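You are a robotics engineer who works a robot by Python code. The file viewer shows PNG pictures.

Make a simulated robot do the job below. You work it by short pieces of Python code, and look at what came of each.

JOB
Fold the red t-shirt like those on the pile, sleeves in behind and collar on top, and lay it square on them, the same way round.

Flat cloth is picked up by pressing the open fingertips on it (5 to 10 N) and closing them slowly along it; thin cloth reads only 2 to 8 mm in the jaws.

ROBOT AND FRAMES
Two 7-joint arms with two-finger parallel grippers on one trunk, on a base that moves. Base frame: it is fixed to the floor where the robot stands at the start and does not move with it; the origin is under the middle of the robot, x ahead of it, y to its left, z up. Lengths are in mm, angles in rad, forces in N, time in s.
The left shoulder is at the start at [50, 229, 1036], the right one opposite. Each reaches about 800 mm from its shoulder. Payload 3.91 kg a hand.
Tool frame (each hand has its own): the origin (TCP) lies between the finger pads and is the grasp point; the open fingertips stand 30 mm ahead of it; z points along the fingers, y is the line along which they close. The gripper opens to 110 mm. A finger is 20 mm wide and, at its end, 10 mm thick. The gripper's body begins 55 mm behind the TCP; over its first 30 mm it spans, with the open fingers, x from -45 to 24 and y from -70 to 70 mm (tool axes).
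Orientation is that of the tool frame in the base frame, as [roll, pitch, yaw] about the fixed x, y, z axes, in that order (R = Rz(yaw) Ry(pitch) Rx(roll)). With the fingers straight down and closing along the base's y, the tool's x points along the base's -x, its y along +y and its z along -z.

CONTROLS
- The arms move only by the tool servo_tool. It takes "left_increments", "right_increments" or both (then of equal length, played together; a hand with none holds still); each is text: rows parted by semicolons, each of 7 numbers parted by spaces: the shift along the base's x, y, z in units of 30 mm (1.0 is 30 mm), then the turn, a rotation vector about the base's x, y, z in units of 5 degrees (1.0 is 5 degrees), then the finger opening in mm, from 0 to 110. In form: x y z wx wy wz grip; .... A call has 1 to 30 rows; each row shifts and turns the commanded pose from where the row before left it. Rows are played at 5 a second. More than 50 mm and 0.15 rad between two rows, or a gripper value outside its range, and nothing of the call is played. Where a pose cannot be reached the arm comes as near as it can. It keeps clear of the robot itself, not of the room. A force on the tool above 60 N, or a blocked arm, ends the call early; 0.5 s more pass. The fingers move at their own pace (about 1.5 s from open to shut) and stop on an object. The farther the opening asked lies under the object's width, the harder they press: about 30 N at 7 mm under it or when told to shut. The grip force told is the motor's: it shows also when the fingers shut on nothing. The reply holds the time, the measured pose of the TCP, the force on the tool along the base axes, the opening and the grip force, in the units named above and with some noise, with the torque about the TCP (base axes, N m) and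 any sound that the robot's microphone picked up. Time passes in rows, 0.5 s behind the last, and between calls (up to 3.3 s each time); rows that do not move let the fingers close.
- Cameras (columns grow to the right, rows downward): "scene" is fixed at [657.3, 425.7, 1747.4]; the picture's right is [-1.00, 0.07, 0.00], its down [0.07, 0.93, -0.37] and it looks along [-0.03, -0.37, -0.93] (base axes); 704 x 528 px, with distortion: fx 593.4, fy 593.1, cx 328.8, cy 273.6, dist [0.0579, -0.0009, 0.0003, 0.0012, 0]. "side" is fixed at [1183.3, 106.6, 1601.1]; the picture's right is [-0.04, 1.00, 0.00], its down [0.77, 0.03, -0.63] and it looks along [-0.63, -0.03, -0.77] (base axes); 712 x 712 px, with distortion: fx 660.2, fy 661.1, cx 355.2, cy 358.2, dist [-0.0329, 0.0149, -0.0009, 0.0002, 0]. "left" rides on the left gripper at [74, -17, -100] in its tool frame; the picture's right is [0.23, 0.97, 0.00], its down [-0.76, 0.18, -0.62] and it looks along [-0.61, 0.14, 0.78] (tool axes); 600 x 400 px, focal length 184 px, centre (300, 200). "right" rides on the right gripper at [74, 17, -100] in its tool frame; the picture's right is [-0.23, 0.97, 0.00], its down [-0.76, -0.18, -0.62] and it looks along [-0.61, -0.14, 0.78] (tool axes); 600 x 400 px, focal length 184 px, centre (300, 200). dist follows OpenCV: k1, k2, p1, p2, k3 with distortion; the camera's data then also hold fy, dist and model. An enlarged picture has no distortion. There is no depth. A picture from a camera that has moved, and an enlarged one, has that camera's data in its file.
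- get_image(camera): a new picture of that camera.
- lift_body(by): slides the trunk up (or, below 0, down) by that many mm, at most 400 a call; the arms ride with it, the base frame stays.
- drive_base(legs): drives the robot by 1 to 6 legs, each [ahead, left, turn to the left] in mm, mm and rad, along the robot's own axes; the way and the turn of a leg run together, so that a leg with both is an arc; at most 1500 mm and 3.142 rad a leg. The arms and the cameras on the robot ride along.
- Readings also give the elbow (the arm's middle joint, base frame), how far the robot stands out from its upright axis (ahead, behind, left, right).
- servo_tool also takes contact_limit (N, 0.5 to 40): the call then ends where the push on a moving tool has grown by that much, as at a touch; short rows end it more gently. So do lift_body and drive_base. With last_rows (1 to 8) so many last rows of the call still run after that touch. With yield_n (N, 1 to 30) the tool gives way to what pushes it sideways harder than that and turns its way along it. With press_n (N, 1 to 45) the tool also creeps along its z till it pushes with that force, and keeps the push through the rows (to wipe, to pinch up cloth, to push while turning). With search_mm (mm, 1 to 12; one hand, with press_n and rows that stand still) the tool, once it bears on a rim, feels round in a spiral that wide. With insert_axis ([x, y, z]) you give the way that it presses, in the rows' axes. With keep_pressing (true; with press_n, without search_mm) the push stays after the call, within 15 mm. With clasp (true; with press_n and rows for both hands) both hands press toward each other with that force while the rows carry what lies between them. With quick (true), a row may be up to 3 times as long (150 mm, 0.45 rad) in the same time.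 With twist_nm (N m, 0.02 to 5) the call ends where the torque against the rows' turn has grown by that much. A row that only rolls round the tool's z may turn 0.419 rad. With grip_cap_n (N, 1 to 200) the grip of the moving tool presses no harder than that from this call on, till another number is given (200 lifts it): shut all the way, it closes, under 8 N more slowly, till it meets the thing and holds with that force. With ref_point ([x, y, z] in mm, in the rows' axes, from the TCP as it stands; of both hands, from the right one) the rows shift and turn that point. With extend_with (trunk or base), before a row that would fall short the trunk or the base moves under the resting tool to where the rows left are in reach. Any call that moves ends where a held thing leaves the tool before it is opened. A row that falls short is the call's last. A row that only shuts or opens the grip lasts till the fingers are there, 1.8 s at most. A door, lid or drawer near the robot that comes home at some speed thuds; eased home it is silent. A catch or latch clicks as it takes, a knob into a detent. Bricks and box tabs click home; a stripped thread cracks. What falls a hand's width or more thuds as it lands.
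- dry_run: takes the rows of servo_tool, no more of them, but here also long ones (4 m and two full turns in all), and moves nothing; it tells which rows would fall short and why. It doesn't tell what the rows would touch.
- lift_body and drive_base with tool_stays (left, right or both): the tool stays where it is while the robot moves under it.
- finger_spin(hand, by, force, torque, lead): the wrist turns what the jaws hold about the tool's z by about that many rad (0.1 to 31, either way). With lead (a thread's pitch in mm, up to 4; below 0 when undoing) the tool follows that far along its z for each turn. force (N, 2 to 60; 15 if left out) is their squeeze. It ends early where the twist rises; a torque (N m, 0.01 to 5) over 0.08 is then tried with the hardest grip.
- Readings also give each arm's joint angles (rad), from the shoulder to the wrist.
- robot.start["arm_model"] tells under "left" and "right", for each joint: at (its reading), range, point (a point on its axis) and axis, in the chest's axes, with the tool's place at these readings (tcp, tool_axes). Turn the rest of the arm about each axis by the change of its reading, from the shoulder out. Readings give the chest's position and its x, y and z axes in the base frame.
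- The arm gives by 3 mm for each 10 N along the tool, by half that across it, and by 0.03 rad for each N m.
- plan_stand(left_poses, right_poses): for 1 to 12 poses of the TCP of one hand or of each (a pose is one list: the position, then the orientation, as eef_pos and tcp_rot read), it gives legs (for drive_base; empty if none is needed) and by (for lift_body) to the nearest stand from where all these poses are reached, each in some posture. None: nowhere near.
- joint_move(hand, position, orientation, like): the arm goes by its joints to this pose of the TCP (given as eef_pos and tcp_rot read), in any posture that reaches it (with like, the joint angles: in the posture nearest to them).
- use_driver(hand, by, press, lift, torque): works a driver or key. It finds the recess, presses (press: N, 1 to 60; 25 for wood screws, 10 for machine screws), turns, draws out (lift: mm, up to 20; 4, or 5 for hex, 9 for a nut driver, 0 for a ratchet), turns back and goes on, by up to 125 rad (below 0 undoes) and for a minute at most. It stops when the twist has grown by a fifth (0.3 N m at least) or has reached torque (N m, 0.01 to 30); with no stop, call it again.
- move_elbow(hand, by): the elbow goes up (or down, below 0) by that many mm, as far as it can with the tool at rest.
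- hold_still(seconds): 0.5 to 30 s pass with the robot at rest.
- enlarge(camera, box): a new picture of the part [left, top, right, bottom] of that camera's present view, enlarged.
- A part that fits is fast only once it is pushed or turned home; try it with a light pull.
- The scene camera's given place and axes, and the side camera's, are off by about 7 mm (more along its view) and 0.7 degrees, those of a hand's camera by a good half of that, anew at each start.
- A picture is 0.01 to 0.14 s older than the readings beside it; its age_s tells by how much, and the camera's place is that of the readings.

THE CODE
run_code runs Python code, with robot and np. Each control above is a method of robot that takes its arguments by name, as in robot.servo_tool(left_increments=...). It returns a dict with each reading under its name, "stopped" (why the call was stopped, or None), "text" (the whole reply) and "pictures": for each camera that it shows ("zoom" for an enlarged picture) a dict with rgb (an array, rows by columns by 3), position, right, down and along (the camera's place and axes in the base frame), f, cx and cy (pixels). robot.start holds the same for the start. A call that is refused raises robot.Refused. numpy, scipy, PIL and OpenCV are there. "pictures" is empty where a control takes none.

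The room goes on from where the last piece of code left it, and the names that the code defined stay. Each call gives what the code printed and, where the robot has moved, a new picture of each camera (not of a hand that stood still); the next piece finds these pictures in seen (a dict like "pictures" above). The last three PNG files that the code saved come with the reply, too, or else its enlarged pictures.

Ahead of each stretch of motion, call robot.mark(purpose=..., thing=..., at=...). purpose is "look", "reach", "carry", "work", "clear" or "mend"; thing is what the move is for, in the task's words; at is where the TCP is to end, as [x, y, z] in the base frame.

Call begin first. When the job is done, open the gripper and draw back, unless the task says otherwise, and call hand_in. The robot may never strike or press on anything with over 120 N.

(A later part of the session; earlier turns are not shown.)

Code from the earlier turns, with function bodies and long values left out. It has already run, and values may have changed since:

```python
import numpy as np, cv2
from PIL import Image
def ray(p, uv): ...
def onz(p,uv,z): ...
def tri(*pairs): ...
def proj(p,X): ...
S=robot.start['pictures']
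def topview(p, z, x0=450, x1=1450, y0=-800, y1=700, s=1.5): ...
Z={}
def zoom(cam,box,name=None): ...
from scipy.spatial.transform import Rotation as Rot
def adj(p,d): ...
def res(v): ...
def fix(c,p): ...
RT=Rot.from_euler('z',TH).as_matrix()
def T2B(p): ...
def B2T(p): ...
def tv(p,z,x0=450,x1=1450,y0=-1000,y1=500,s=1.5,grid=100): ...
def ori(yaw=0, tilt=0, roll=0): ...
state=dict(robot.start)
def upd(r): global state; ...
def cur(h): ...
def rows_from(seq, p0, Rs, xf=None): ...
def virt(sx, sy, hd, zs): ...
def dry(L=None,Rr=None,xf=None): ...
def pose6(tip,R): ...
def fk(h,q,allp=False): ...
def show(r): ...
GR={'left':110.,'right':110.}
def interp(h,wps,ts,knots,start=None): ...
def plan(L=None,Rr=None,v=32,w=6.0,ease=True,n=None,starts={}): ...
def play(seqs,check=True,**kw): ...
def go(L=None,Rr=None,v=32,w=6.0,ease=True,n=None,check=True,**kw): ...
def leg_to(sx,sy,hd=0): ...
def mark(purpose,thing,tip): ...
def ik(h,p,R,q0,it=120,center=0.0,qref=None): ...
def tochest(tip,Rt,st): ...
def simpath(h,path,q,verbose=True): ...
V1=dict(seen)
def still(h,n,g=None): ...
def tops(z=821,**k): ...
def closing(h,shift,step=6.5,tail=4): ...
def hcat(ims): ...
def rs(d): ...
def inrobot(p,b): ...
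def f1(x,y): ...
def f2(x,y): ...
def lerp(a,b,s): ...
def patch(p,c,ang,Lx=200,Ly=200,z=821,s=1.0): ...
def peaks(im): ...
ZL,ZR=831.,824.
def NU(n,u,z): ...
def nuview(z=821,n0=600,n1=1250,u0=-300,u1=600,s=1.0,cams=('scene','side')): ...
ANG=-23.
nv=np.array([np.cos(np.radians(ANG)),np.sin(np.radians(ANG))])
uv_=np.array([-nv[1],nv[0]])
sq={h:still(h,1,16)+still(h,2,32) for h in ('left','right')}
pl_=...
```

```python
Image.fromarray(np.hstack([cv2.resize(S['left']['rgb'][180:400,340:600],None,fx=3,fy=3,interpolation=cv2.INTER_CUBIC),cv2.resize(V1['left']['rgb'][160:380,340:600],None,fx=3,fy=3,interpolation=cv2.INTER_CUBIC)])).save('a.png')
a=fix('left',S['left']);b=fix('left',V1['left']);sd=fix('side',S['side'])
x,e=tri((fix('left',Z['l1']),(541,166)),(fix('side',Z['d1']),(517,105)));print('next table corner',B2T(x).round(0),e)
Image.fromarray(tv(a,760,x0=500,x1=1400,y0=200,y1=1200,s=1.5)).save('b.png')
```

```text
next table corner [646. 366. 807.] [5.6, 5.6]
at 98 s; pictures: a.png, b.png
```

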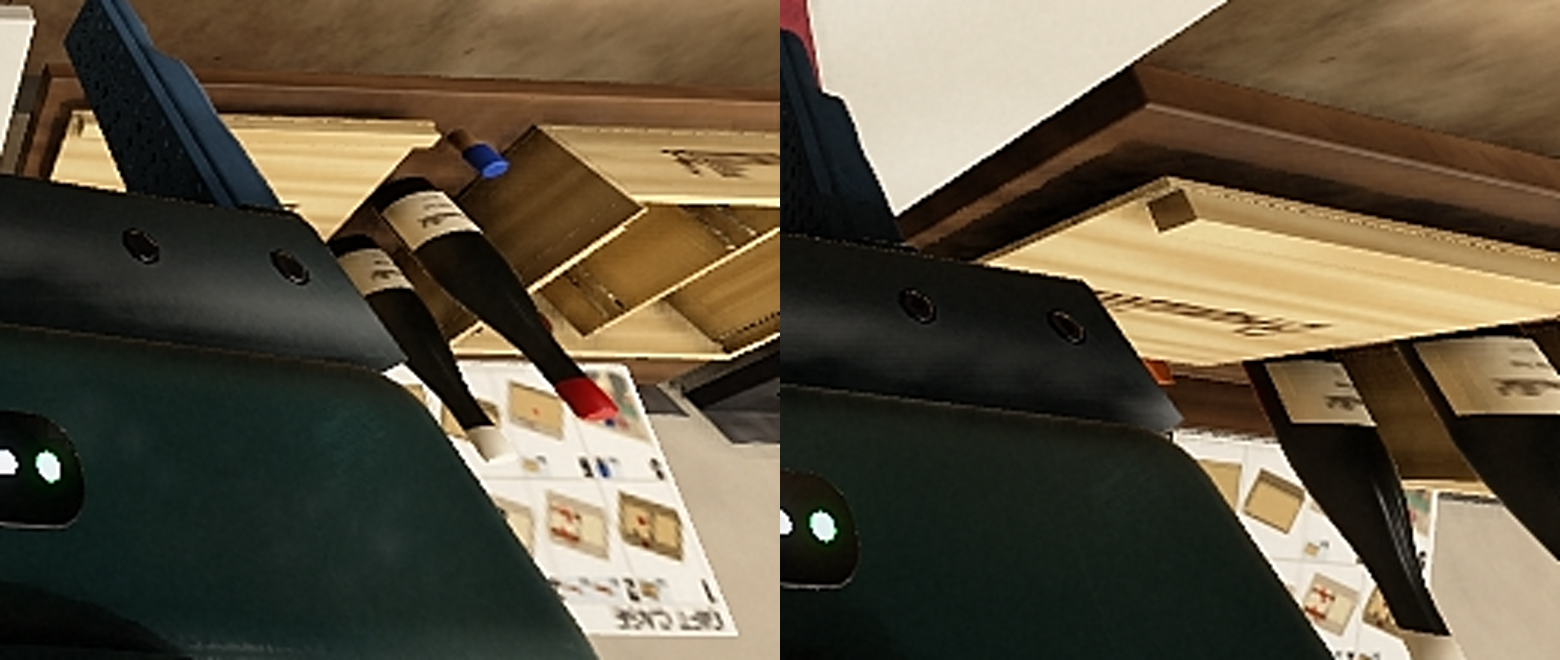

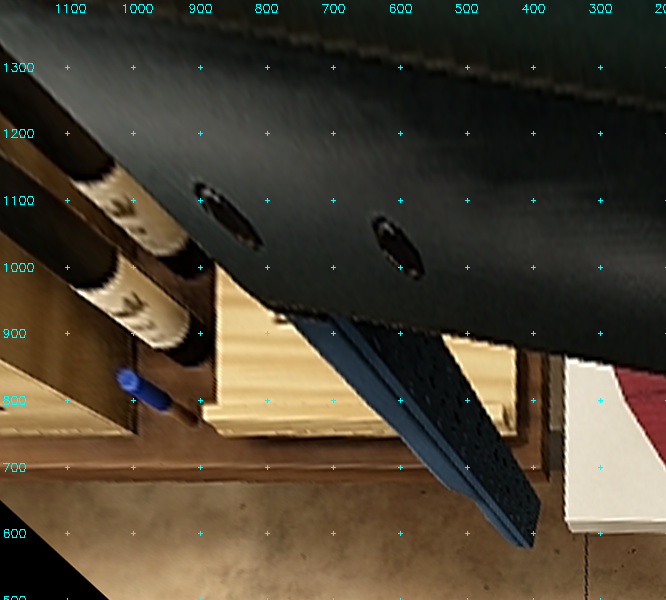

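```python
s0=(422,-191.5,-24.35,1036);s1=(385,-20,5,1036);C=(410,200,7,1036);C2=(400,-80,3,1150);E=(400,-350,0,1100);F=(400,-310,-35,1200)
pL,RL=cur('left');pR,RR=cur('right')
PL=[('now',pL,RL,s0),('leg1',pL,RL,s1),('pinch',(938,172,833),ori(67,-38),C),('drag',(765,215,840),ori(80,-38),C),('lift',(750,130,1130),ori(80,10),C),('mid',(730,-120,1130),ori(80,40),C2),('end',(690,-330,860),ori(80,45),E),
('pick',(695,-280,835),ori(80,0),E),('up',(700,-200,1190),ori(80,20),(400,-350,0,1200)),('rot',(810,-250,1220),ori(0,25),(400,-330,-18,1200)),('rot2',(870,-520,1220),ori(-90,40),F),('td',(870,-810,1170),ori(-90,60),F),('lay',(870,-540,880),ori(-90,10),F)]
PR=[('now',pR,RR,s0),('leg1',pR,RR,s1),('wait',(900,20,970),ori(-60,10),C),('pinch',(915,190,826),ori(-100,30),C),('lift',(900,105,1130),ori(-100,-15),C),('mid',(880,-145,1130),ori(-100,-45),C2),('end',(840,-355,860),ori(-100,-60),E),
('pick',(860,-310,830),ori(-100,0),E),('up',(865,-230,1190),ori(-100,-20),(400,-350,0,1200)),('rot',(810,-420,1220),ori(-180,-25),(400,-330,-18,1200)),('rot2',(700,-520,1220),ori(-270,-40),F),('td',(700,-810,1170),ori(-270,-60),F),('lay',(700,-540,880),ori(-270,-10),F)]
for h,PP in (('left',PL),('right',PR)):
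    print(h);simpath(h,PP,np.array(state[h+'_joint angles']))
def dryv(PL,PR):
    kw={}
    for h,PP in (('left',PL),('right',PR)):
        seq=[]
        for name,tip,Rt,st in PP:
            qb,Rb=virt(*st)(np.array(tip,float)-30*Rt[:,2],Rt)
            Rq=RT.T@Rb;seq.append((B2T(qb)+30*Rq[:,2],Rq,20))
        kw[h+'_increments']=rows_from(seq,state[h+'_eef_pos'],Rot.from_euler('xyz',state[h+'_tcp_rot']).as_matrix())
    try: print(robot.dry_run(**kw)['text'])
    except robot.Refused as e: print('refused',e)
dryv(PL[1:],PR[1:])
```

```text
left
  now      [ 1.96  1.56 -1.47  1.87  1.62 -1.79  0.37] err 0 0.00 elb [ 708.  270. 1047.]
  leg1     [ 1.91  0.27 -1.65  1.16  1.75 -1.48  0.44] err 0 0.00 elb [ 696.  300. 1135.]
  pinch    [ 1.49  0.04 -1.51  0.81  2.13 -1.41  1.76] err 0 0.00 elb [ 740.  462. 1013.]
  drag     [ 1.55  0.61 -1.62  1.98  1.9  -0.95  2.52] err 0 0.00 elb [ 675.  626. 1029.]
  lift     [ 2.51 -0.27 -1.7   0.98  2.43 -1.91  2.54] err 0 0.00 elb [ 618.  355. 1272.]
  mid      [ 2.49 -0.4  -1.92  1.29  2.34 -1.92  2.69] err 2 0.01 elb [ 620.   22. 1367.]
  end      [ 2.19 -0.4  -2.22  1.73  2.22 -1.45  3.  ] err 26 0.09 elb [ 684. -257. 1253.]
  pick     [ 2.43 -0.05 -2.52  2.26  2.15 -0.43  2.86] err 0 0.00 elb [ 664. -148. 1323.]
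  up       [ 2.63  0.49 -1.95  2.08  2.32 -1.68  2.7 ] err 0 0.00 elb [ 596.    9. 1442.]
  rot      [ 2.48  0.88 -1.73  2.17  1.91 -1.71  1.55] err 0 0.00 elb [ 715.   46. 1367.]
  rot2     [ 1.97  0.82 -1.48  1.76  1.89 -1.19  0.05] err 0 0.00 elb [ 865.  -95. 1289.]
  td       [ 1.66  0.07 -1.44  0.95  1.67 -0.69 -0.12] err 0 0.00 elb [ 827. -326. 1230.]
  lay      [ 1.48  0.48 -1.76  1.51  1.48 -1.16  0.09] err 0 0.00 elb [ 876. -210. 1169.]
right
  now      [ 2.2   0.09 -1.74  1.62 -1.12  1.43 -1.7 ] err 0 0.00 elb [ 601. -532. 1215.]
  leg1     [ 2.3   1.17 -1.89  2.03 -1.33  1.73 -1.83] err 0 0.00 elb [ 586. -512. 1124.]
  wait     [ 2.23  0.74 -1.97  1.72 -1.25  1.65 -1.09] err 0 0.00 elb [ 706. -191. 1177.]
  pinch    [ 1.81 -0.06 -2.08  1.04 -1.24  1.76 -0.3 ] err 0 0.00 elb [ 783.   52. 1098.]
  lift     [ 2.36  0.58 -1.82  1.29 -0.85  1.71 -0.5 ] err 0 0.00 elb [ 698. -150. 1224.]
  mid      [ 1.95  0.9  -1.63  1.79 -0.93  1.05 -0.51] err 0 0.00 elb [ 667. -527. 1226.]
  end      [ 1.31  0.84 -1.68  1.92 -1.19  0.4  -0.75] err 0 0.00 elb [ 663. -797. 1040.]
  pick     [ 1.66  0.08 -1.85  1.4  -1.43  1.32 -0.11] err 0 0.00 elb [ 760. -584. 1122.]
  up       [ 2.01  0.04 -1.55  1.21 -1.1   1.42 -0.19] err 0 0.00 elb [ 731. -572. 1333.]
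  rot      [ 2.32  0.24 -1.66  1.71 -1.24  1.39  1.16] err 0 0.00 elb [ 575. -685. 1406.]
  rot2     [ 2.59 -0.14 -1.89  1.58 -1.    1.78  2.34] err 0 0.00 elb [ 479. -571. 1456.]
  td       [ 2.3   0.35 -2.21  1.81 -1.83  1.73  2.17] err 0 0.00 elb [ 444. -733. 1389.]
  lay      [ 1.59  0.19 -1.92  1.83 -1.74  1.38  2.63] err 0 0.00 elb [ 540. -735. 1198.]
left hand would fall short: row 5, 6, 7 (row 5: the arm would meet the robot's body; short by 11.0 mm and 0.052 rad; another posture of the arm reaches the last pose; with extend_with the robot looks for a place from which the rows are in reach)
at 98 s; pictures: scene, side
```

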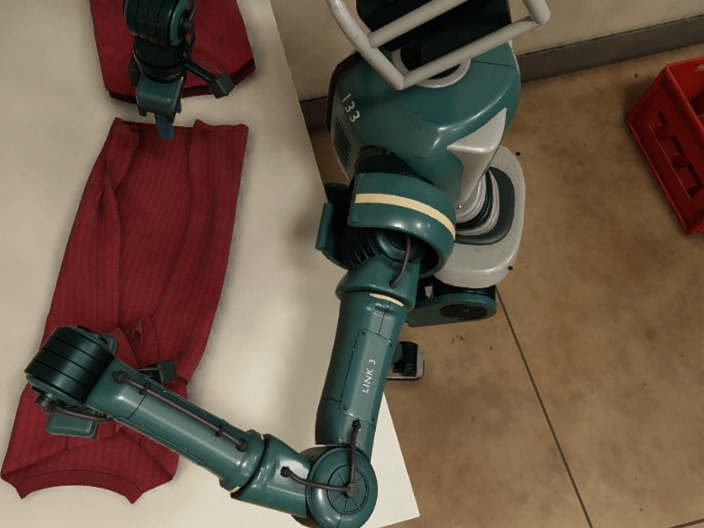

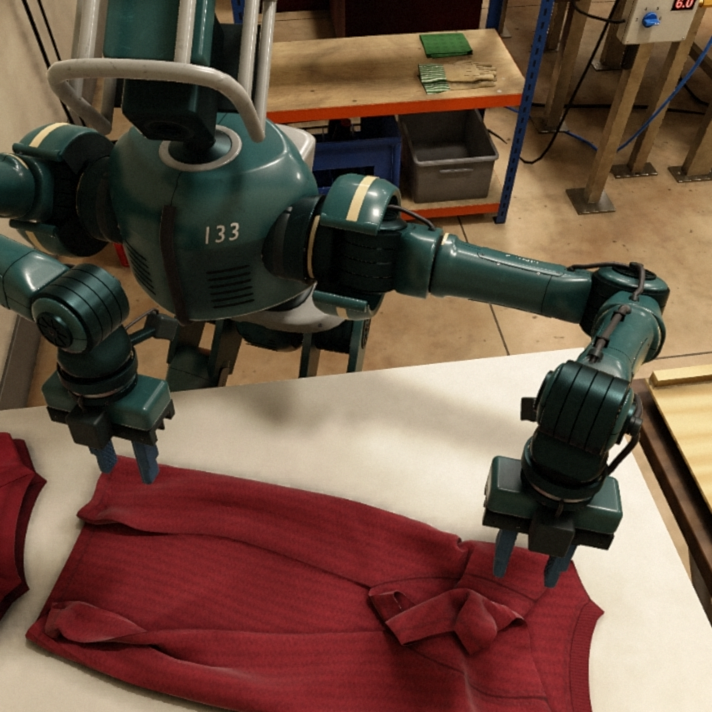

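```python
mark('reach','near shoulder of the red t-shirt',(938,168,833))
r=show(robot.drive_base(legs=[leg_to(385,-20,4)],tool_stays='both'))
if not r['stopped']: r=show(robot.drive_base(legs=[leg_to(410,195,4)]))
if not r['stopped']:
    r=go([(NU(800,560,ZL+100),ori(35,-22),44),(NU(796,528,ZL+45),ori(71,-36),44)],[((860,-30,975),ori(-25,10),44),((880,-10,975),ori(-50,12),44)],v=30,w=7.5)
Image.fromarray(nuview(n0=650,n1=1100,u0=250,u1=700,s=0.6,cams=('scene','left'))).save('a.png')
```

```text
t 103.1 stopped: None
  left tip [968.   76.4 970.8] z [ 0.24 -0.09 -0.97] y [0.36 0.93 0.  ] F [-0.3  0.2 -0.4] gap 38.4 gf 0.1 q [ 1.88  0.29 -1.6   1.17  1.7  -1.51  0.45] elb [ 701.  301. 1127.]
  right tip [ 806.9 -300.6  973.7] z [ 0.17 -0.06 -0.98] y [0.39 0.92 0.01] F [ 0.1 -0.2 -0.1] gap 38.8 gf 0.0 q [ 2.4   1.12 -2.02  2.02 -1.31  1.65 -1.85] elb [ 575. -510. 1142.]
  base [386.7 -23.3] 3.78 chest z 1036.8 out [620.0, 300.0, 370.0, 570.0]
t 105.7 stopped: None
  left tip [990.8 295.7 970.8] z [ 0.24 -0.09 -0.97] y [0.36 0.93 0.  ] F [-0.5  0.1 -0.1] gap 38.4 gf 0.0 q [ 1.88  0.29 -1.6   1.17  1.7  -1.5   0.45] elb [ 722.  519. 1127.]
  right tip [830.2 -81.7 973.4] z [ 0.16 -0.07 -0.98] y [0.39 0.92 0.  ] F [-0.5  0.1  0.2] gap 38.8 gf 0.1 q [ 2.4   1.12 -2.02  2.02 -1.31  1.66 -1.85] elb [ 599. -291. 1142.]
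  base [407.2 198.3] 3.9 chest z 1036.7 out [620.0, 300.0, 370.0, 570.0]
NOT PLAYED left hand would fall short: row 10 (row 10: the arm is stretched; short by 10.0 mm and 0.122 rad; another posture of the arm reaches the last pose; with extend_with the robot looks for a place from which the rows are in reach)
at 106 s; pictures: scene, right, left, side, a.png
```

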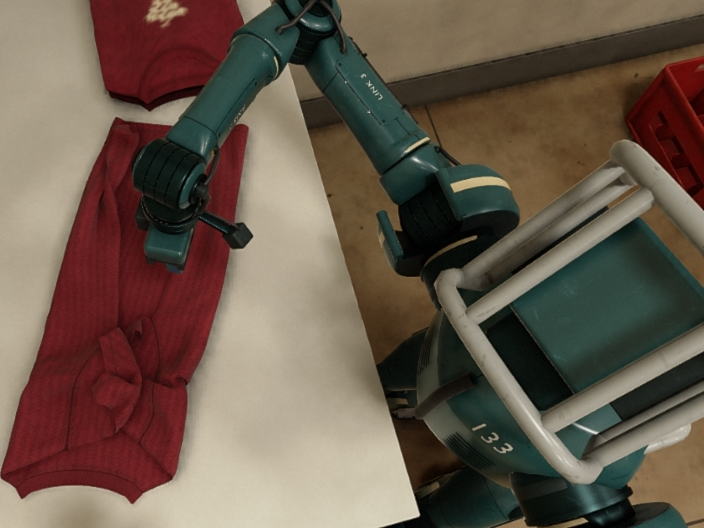

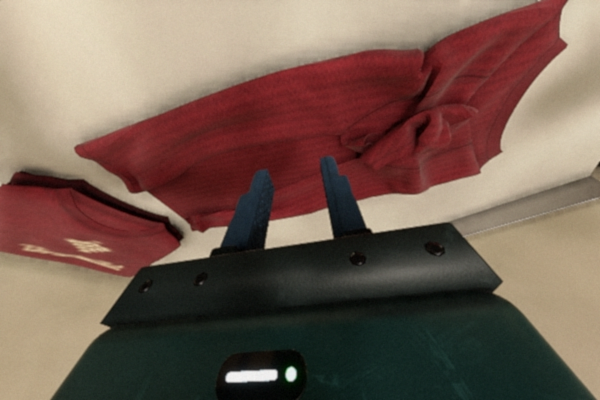

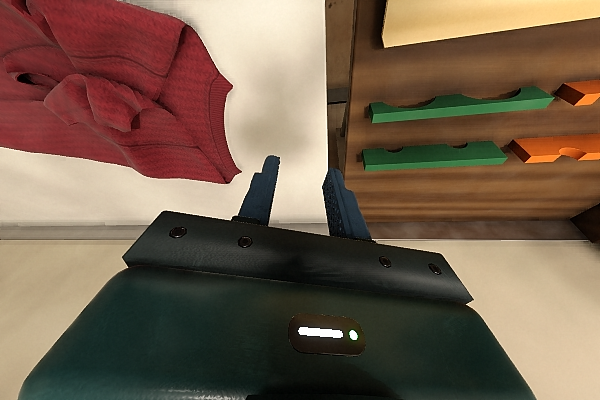

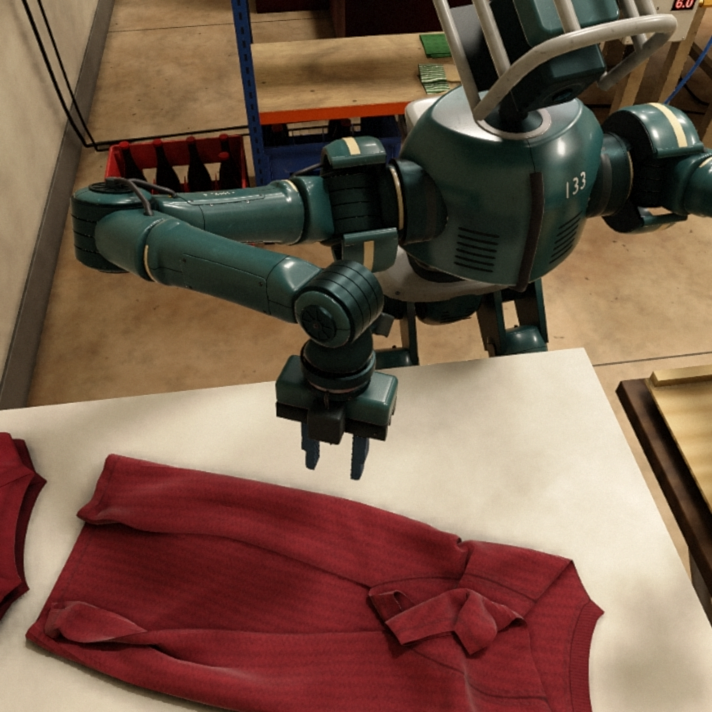

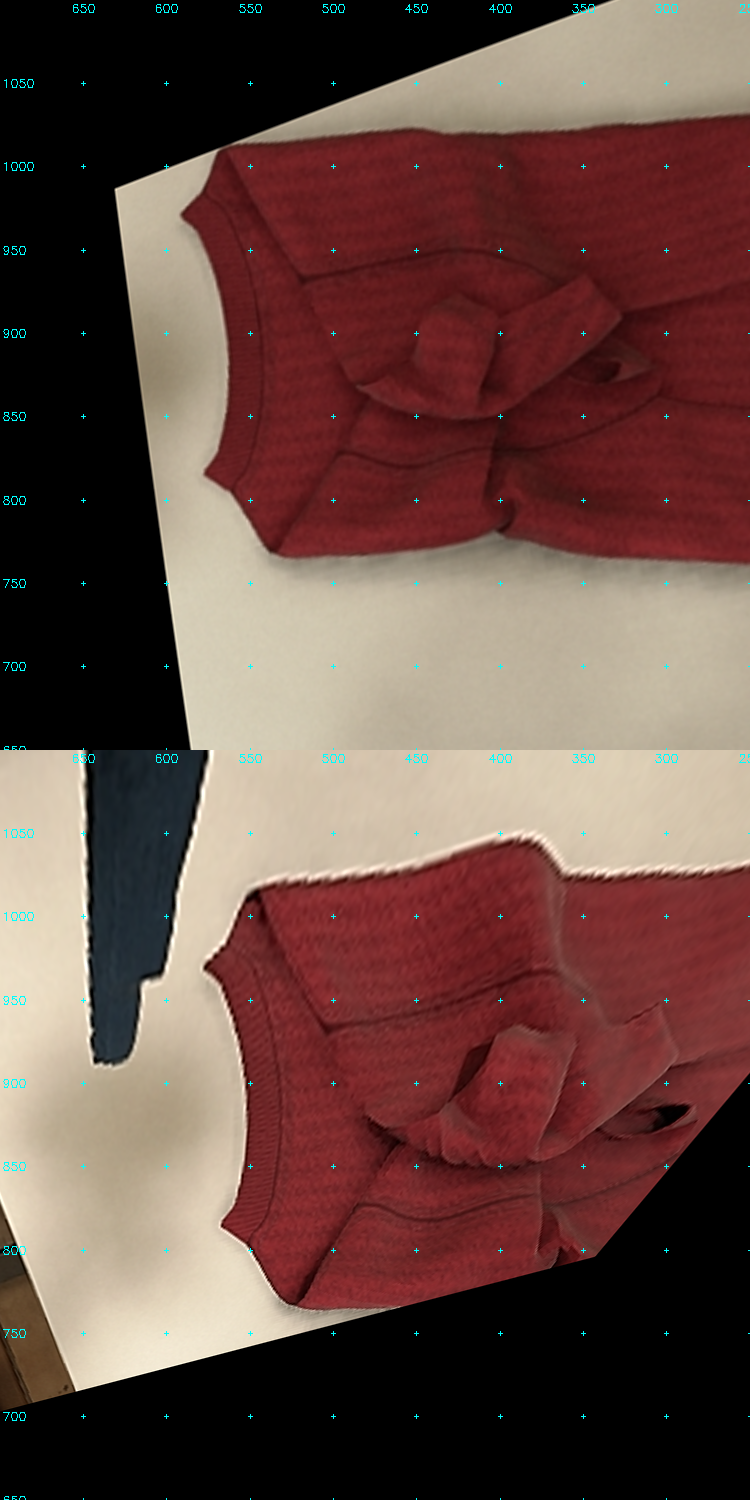

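```python
r=go([(NU(790,560,ZL+105),ori(25,-5),44),(NU(795,520,ZL+50),ori(66,-30),44),(NU(796,509,ZL+15),ori(71,-36),44)],
     [((850,-55,975),ori(-32,10),44),((868,-32,975),ori(-42,11),44),((875,-22,975),ori(-46,12),44)],v=30,w=7.5)
if r and not r['stopped']:
    r=play({'left':still('left',8)},check=False,press_n=7,keep_pressing=True)
z=zoom('side',[490,480,690,680],'a.png');z=zoom('left',[200,100,420,250],'b.png')
```

```text
t 109.6 stopped: None
  left tip [932.  158.6 846.1] z [-0.19 -0.56 -0.81] y [-0.95  0.32 -0.  ] F [-0.2 -0.2 -0.2] gap 44.4 gf 0.0 q [ 1.52  0.15 -1.51  1.    2.07 -1.32  1.95] elb [ 746.  477. 1021.]
  right tip [874.7 -21.3 975.1] z [ 0.14 -0.15 -0.98] y [0.72 0.69 0.  ] F [-0.2 -0.3  0.6] gap 44.8 gf 0.1 q [ 2.31  0.81 -2.02  1.83 -1.28  1.61 -1.37] elb [ 661. -227. 1183.]
  base [407.2 198.6] 3.9 chest z 1036.6 out [630.0, 300.0, 320.0, 520.0]
t 111.5 stopped: None
  left tip [928.9 149.3 836.7] z [-0.19 -0.56 -0.81] y [-0.95  0.33  0.  ] F [-0.3  0.5  6.5] gap 44.4 gf 0.3 q [ 1.5   0.13 -1.51  1.    2.06 -1.31  1.96] elb [ 746.  472. 1015.]
  right tip [874.2 -21.2 975.3] z [ 0.14 -0.15 -0.98] y [ 0.72  0.7  -0.  ] F [-0.1 -0.4  0.8] gap 44.8 gf 0.1 q [ 2.31  0.81 -2.02  1.83 -1.28  1.61 -1.37] elb [ 661. -227. 1183.]
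  base [407.2 198.6] 3.9 chest z 1036.6 out [630.0, 300.0, 320.0, 520.0]
at 112 s; pictures: scene, right, left, side, a.png, b.png
```

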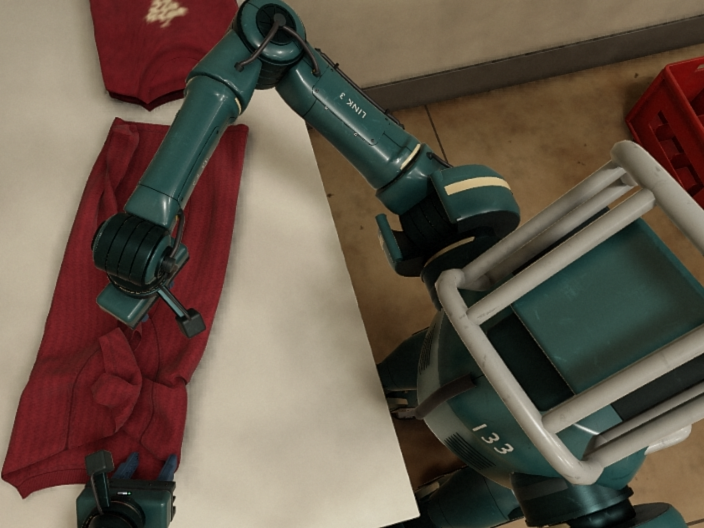

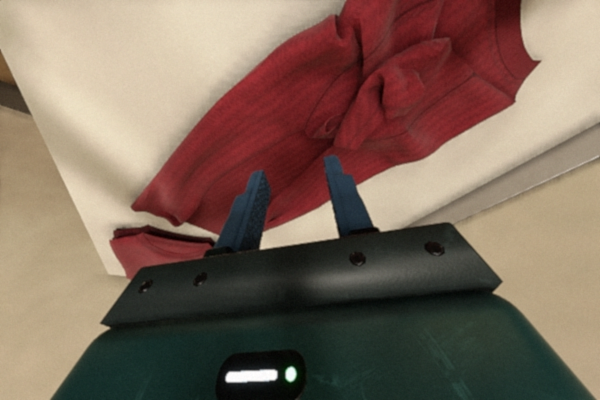

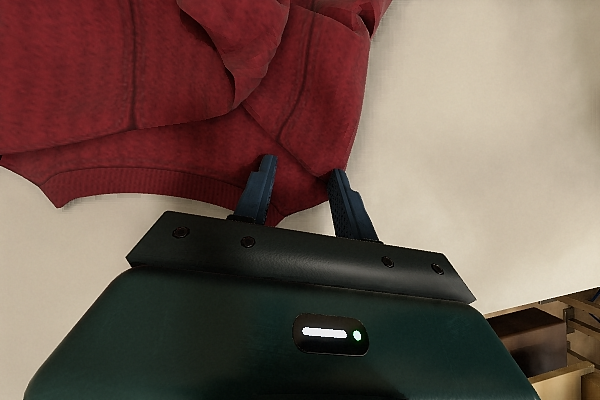

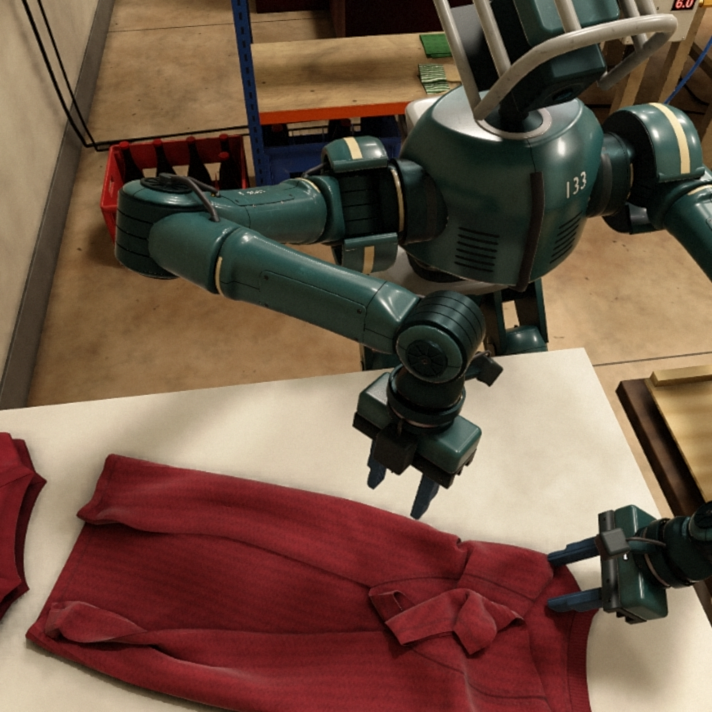

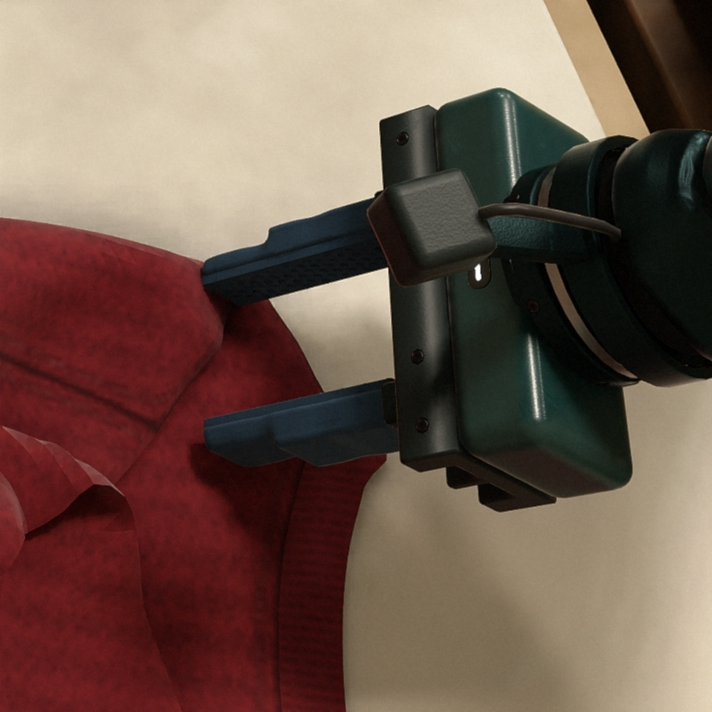

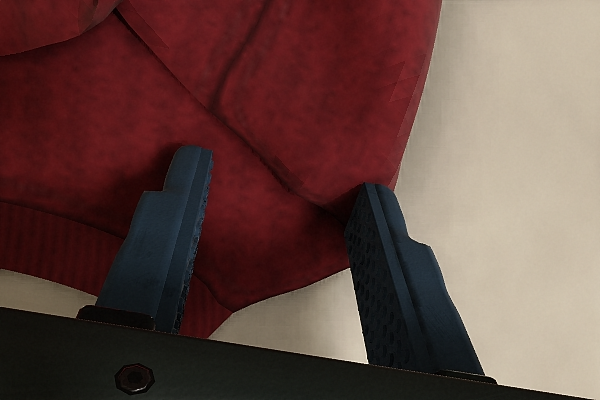

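```python
def bearing(h):
    p,R=cur(h);F=B2T(state[h+'_force']);M=B2T(state[h+'_wrist_torque'])*1000
    Mt=M-np.cross(30*R[:,2],F)   # about the fingertips
    c=np.array([-Mt[1],Mt[0],0])/F[2]
    print(h,'F',F.round(1),'centre of push from tip middle',c.round(0),'along tool y',round(float(c@R[:,1]),0))
bearing('left')
```

```text
left F [-0.3  0.5  6.5] centre of push from tip middle [-18.  16.   0.] along tool y 22.0
at 112 s; pictures: none, as the robot has not moved
```

```python
p,R=cur('left');ax=np.array([np.sin(np.radians(19)),np.cos(np.radians(19)),0]);nn=np.array([ax[1],-ax[0],0])
def rolled(R,ax,deg): return Rot.from_rotvec(ax*np.radians(deg)).as_matrix()@R
seq=[(p+[0,0,-0.8],rolled(R,ax,2),44),(p+[0,0,-1.6],rolled(R,ax,3.5),44),(p+[0,0,-1.6],rolled(R,ax,3.5),44)]
for g,a in ((37,4),(30,4.5),(23,5),(15,6),(0,6),(0,6),(0,6),(0,6),(0,6)):
    seq.append((p+[0,0,-1.6]+nn*14*(1-g/44),rolled(R,ax,a),g))
r=play({'left':seq},check=False,press_n=8)
z=zoom('side',[490,480,690,680],'a.png');z=zoom('left',[200,100,420,250],'b.png')
```

```text
t 114.2 stopped: None
  left tip [940.5 144.2 836.4] z [-0.27 -0.53 -0.8 ] y [-0.94  0.32  0.1 ] F [-2.5 -0.1  9. ] gap 4.8 gf 6.5 q [ 1.5  -0.02 -1.5   0.7   2.1  -1.46  1.88] elb [ 750.  425. 1016.]
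  right tip [873.8 -21.1 975.7] z [ 0.14 -0.15 -0.98] y [ 0.72  0.7  -0.  ] F [-0.2 -0.1  0.8] gap 44.8 gf 0.0 q [ 2.31  0.81 -2.02  1.83 -1.28  1.61 -1.37] elb [ 660. -227. 1183.]
  base [407.2 198.6] 3.9 chest z 1036.8 out [660.0, 300.0, 300.0, 520.0]
at 114 s; pictures: scene, left, side, a.png, b.png
```

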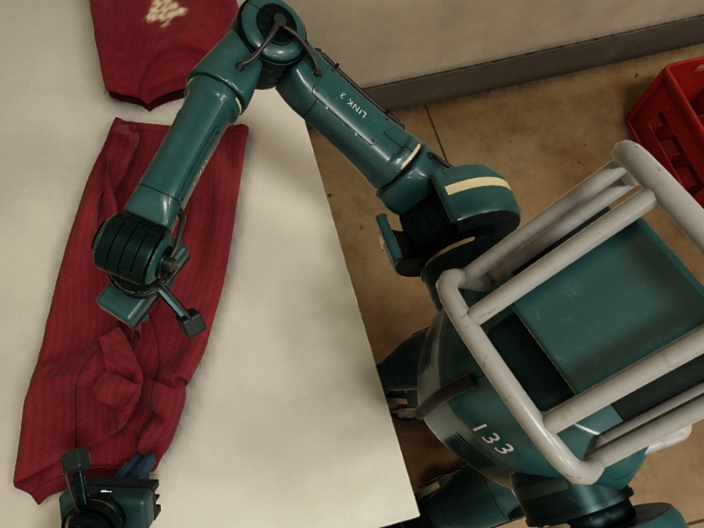

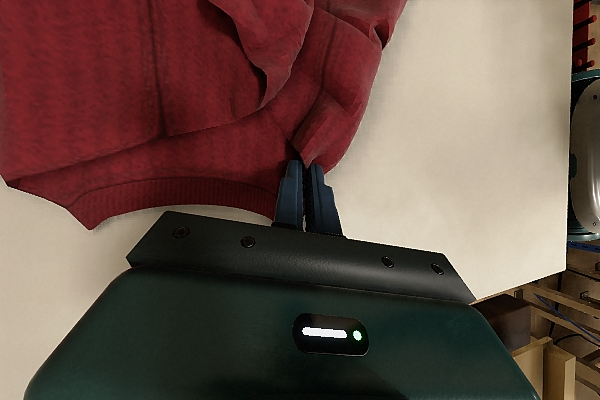

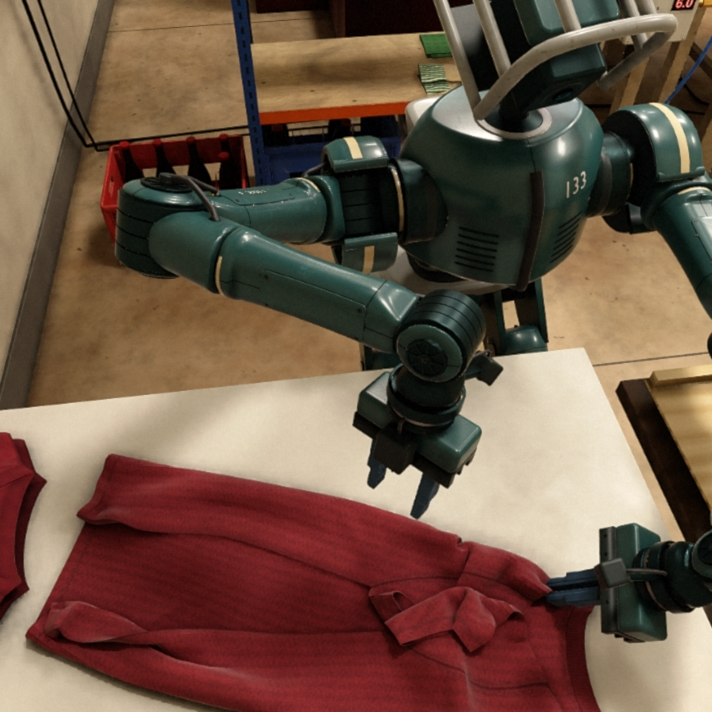

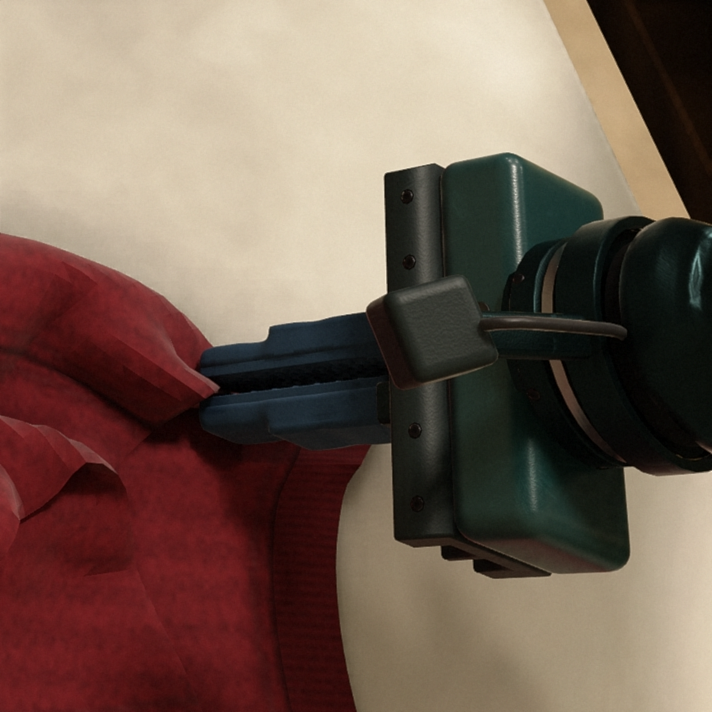

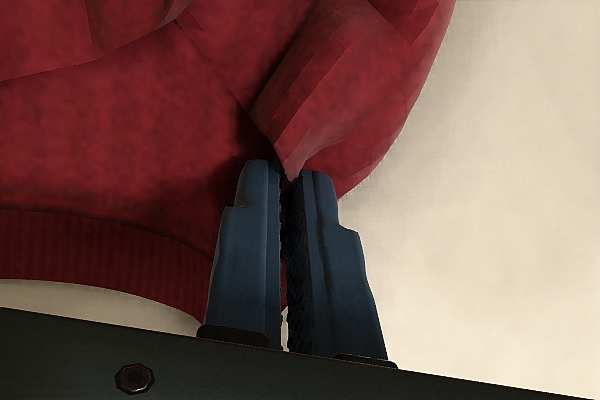

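```python
mark('work','swing the collar end of the red t-shirt nearer',(770,195,848))
r=go([((936,149,849),ori(71,-36),0),((860,176,848),ori(75,-36),0),((775,197,846),ori(79,-36),0)],v=14)
Image.fromarray(tops(x0=550,x1=1150,y0=-600,y1=350,s=1.0)).save('a.png')
```

```text
t 117.7 stopped: None
  left tip [776.3 197.2 840.9] z [-0.11 -0.58 -0.81] y [-0.98  0.19 -0.  ] F [ 0.  -0.4 -0.2] gap 4.8 gf 5.7 q [ 1.53  0.6  -1.58  1.95  1.85 -1.01  2.56] elb [ 695.  606. 1025.]
  right tip [874.5 -21.3 975.3] z [ 0.14 -0.15 -0.98] y [ 0.72  0.7  -0.  ] F [-0.1 -0.1  0.5] gap 44.8 gf 0.1 q [ 2.31  0.81 -2.02  1.83 -1.28  1.61 -1.37] elb [ 660. -227. 1183.]
  base [407.2 198.6] 3.9 chest z 1036.4 out [500.0, 300.0, 450.0, 520.0]
at 118 s; pictures: scene, left, side, a.png
```

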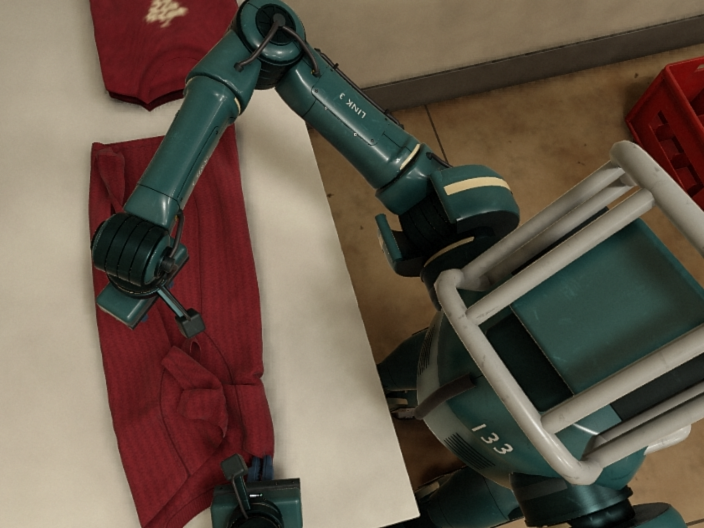

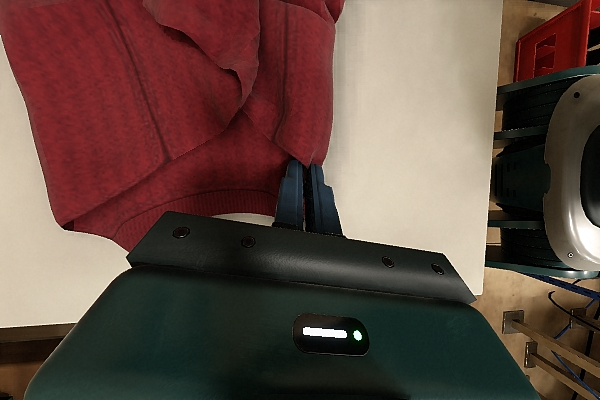

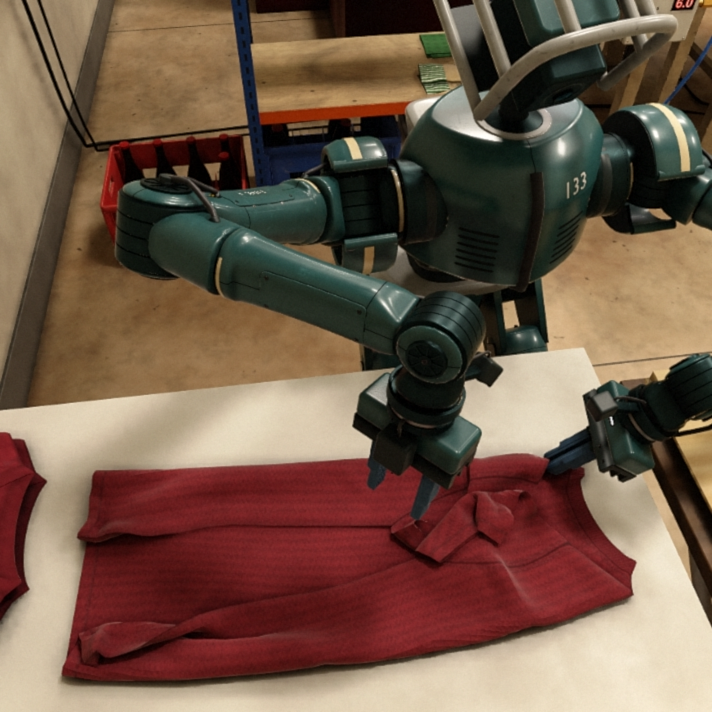

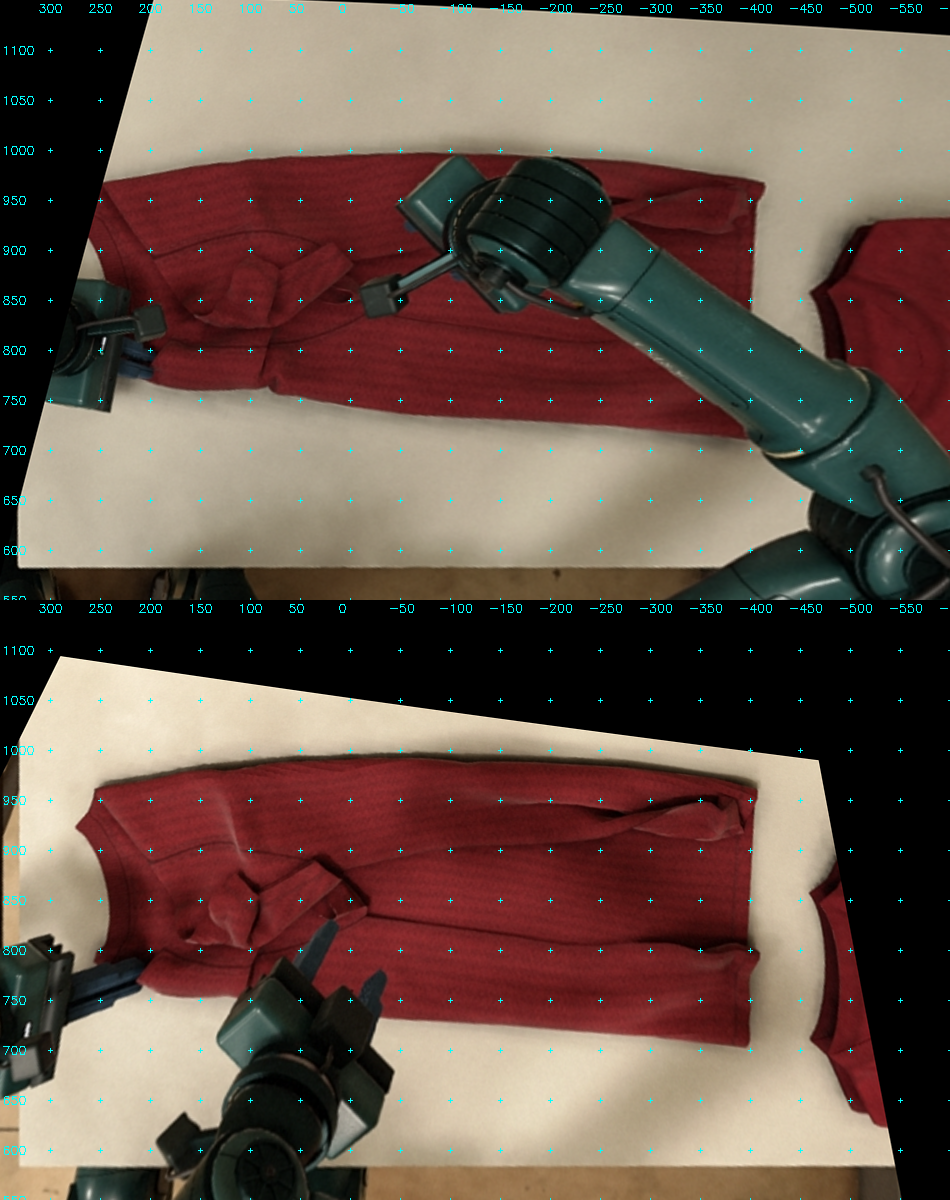

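```python
X_=np.array([1.,0,0]);Y_=np.array([0,1.,0])
def orl(yaw,tilt,lean):
    # lean: turn about the horizontal heading line of the strip (+y); >0 lowers the far finger, body leans away from the robot
    return rolled(ori(yaw,tilt),Y_,lean)
mark('reach','far shoulder of the red t-shirt',(937,222,830))
r=go([((776,199,846),orl(85,-36,-6),0),((776,200,846),orl(90,-36,-13),0),((776,200,846),orl(90,-36,-14),0)],
     [((925,140,950),orl(-72,22,0),38),((938,222,880),orl(-87,30,-2),38),((937,229,842),orl(-87,30,-4),38)],v=30,w=7.5)
if r and not r['stopped']:
    r=play({'right':still('right',8)},check=False,press_n=7,keep_pressing=True);bearing('right')
z=zoom('side',[510,420,710,620],'a.png');z=zoom('right',[180,100,400,250],'b.png')
```

```text
t 121.1 stopped: None
  left tip [776.5 200.  846. ] z [ 0.19 -0.59 -0.79] y [-0.97 -0.   -0.24] F [-0.3 -0.1 -0.2] gap 4.8 gf 4.7 q [ 1.5   0.68 -1.56  2.2   1.35 -0.92  3.01] elb [ 680.  625. 1020.]
  right tip [937.9 229.5 841.5] z [ 0.09 -0.5  -0.86] y [1.   0.05 0.07] F [-0.3  0.3  0.9] gap 38.8 gf 0.1 q [ 1.82 -0.3  -2.15  0.79 -1.27  1.71 -0.57] elb [ 748.  100. 1097.]
  base [407.2 198.6] 3.9 chest z 1036.3 out [590.0, 300.0, 470.0, 300.0]
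t 123.7 stopped: None
  left tip [776.1 200.  846. ] z [ 0.19 -0.59 -0.79] y [-0.97 -0.   -0.24] F [-0.3 -0.1 -0.3] gap 4.8 gf 5.5 q [ 1.5   0.68 -1.57  2.2   1.35 -0.92  3.01] elb [ 680.  625. 1020.]
  right tip [939.5 219.4 827.7] z [ 0.09 -0.5  -0.86] y [1.   0.05 0.07] F [-1.   0.5  5.9] gap 36.0 gf 0.0 q [ 1.8  -0.27 -2.17  0.83 -1.29  1.68 -0.56] elb [ 752.   93. 1093.]
  base [407.2 198.6] 3.9 chest z 1036.4 out [590.0, 300.0, 470.0, 300.0]
right F [-1.   0.5  5.9] centre of push from tip middle [-12.   5.   0.] along tool y -11.0
at 124 s; pictures: scene, right, left, side, a.png, b.png
```

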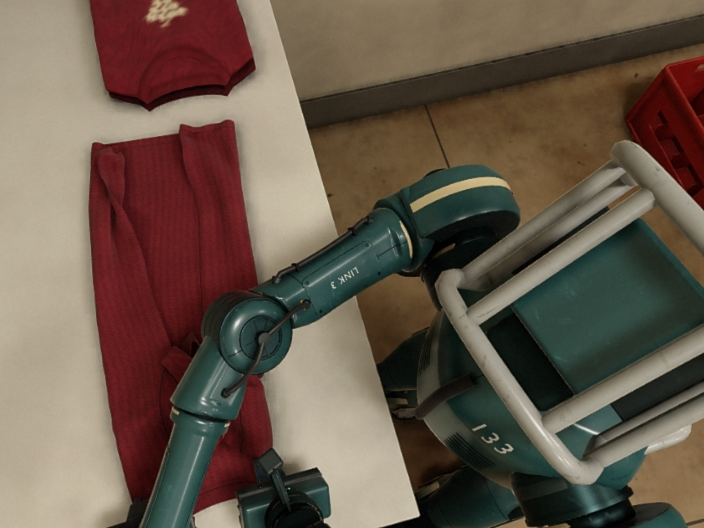

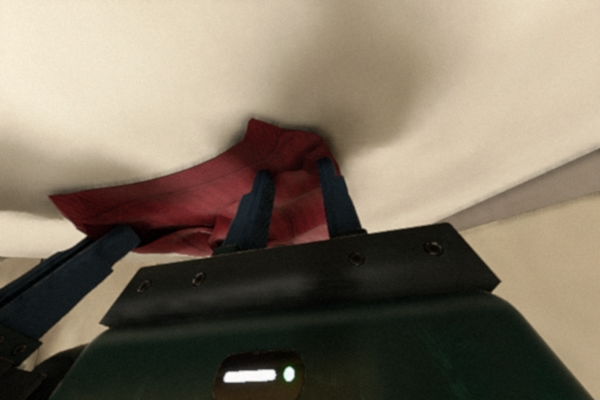

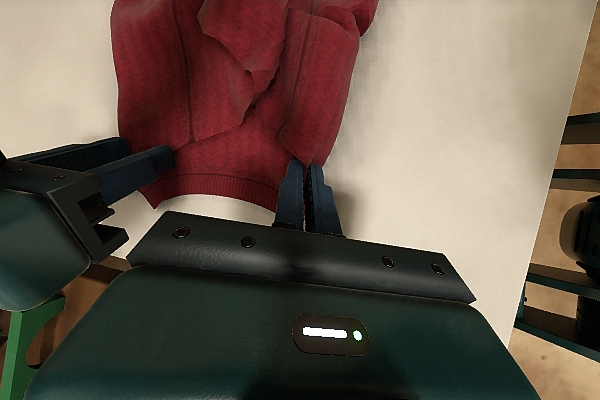

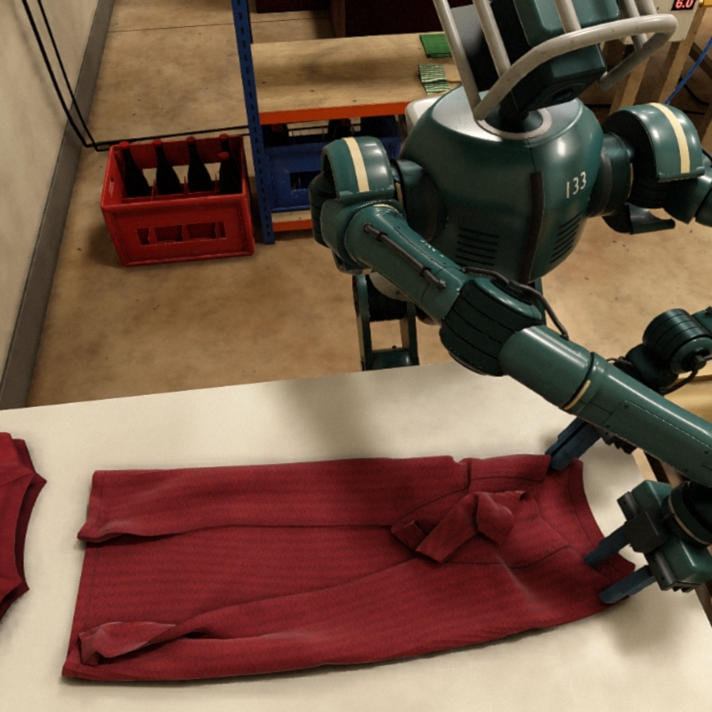

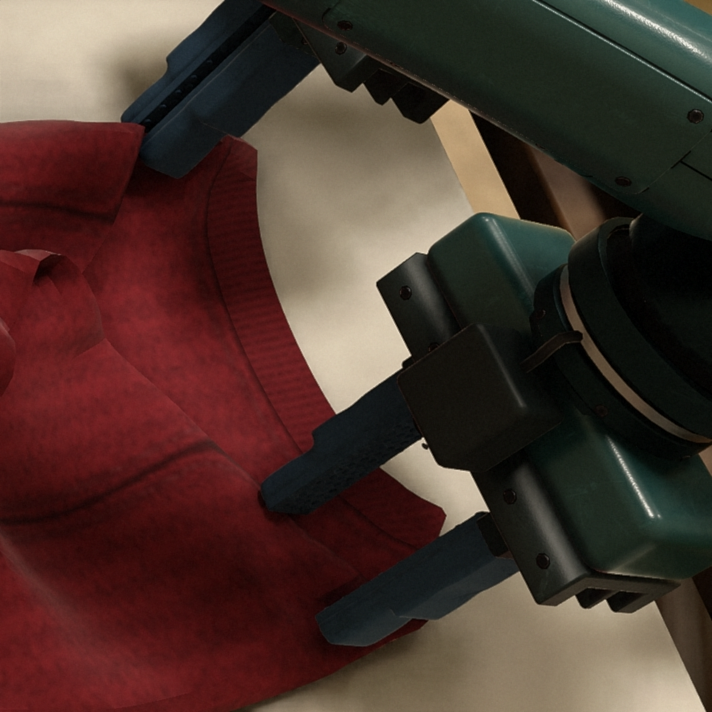

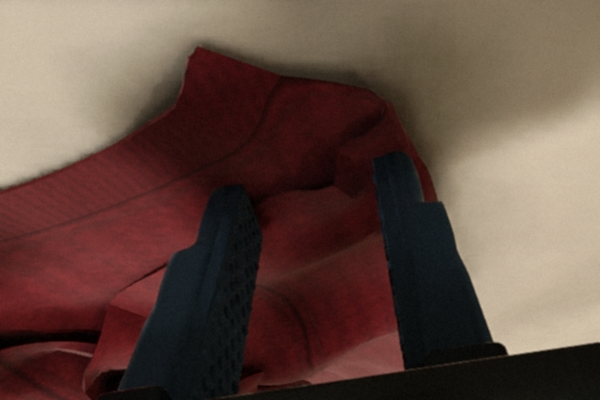

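```python
GR['right']=36.
r=play({'right':closing('right',(-3,0,0))},check=False,press_n=8)
z=zoom('side',[510,420,710,620],'a.png');z=zoom('right',[180,100,400,250],'b.png')
```

```text
t 126.4 stopped: None
  left tip [776.1 200.  846. ] z [ 0.19 -0.59 -0.79] y [-0.97 -0.   -0.24] F [ 0.1 -0.2 -0.4] gap 4.8 gf 5.6 q [ 1.5   0.68 -1.57  2.2   1.35 -0.92  3.01] elb [ 680.  625. 1020.]
  right tip [937.7 217.5 826.7] z [ 0.1  -0.5  -0.86] y [1.   0.05 0.08] F [ 1.   0.6 10.6] gap 4.8 gf 29.8 q [ 1.81 -0.26 -2.17  0.87 -1.29  1.67 -0.53] elb [ 754.   89. 1096.]
  base [407.2 198.6] 3.9 chest z 1036.4 out [590.0, 300.0, 470.0, 300.0]
at 126 s; pictures: scene, right, side, a.png, b.png
```

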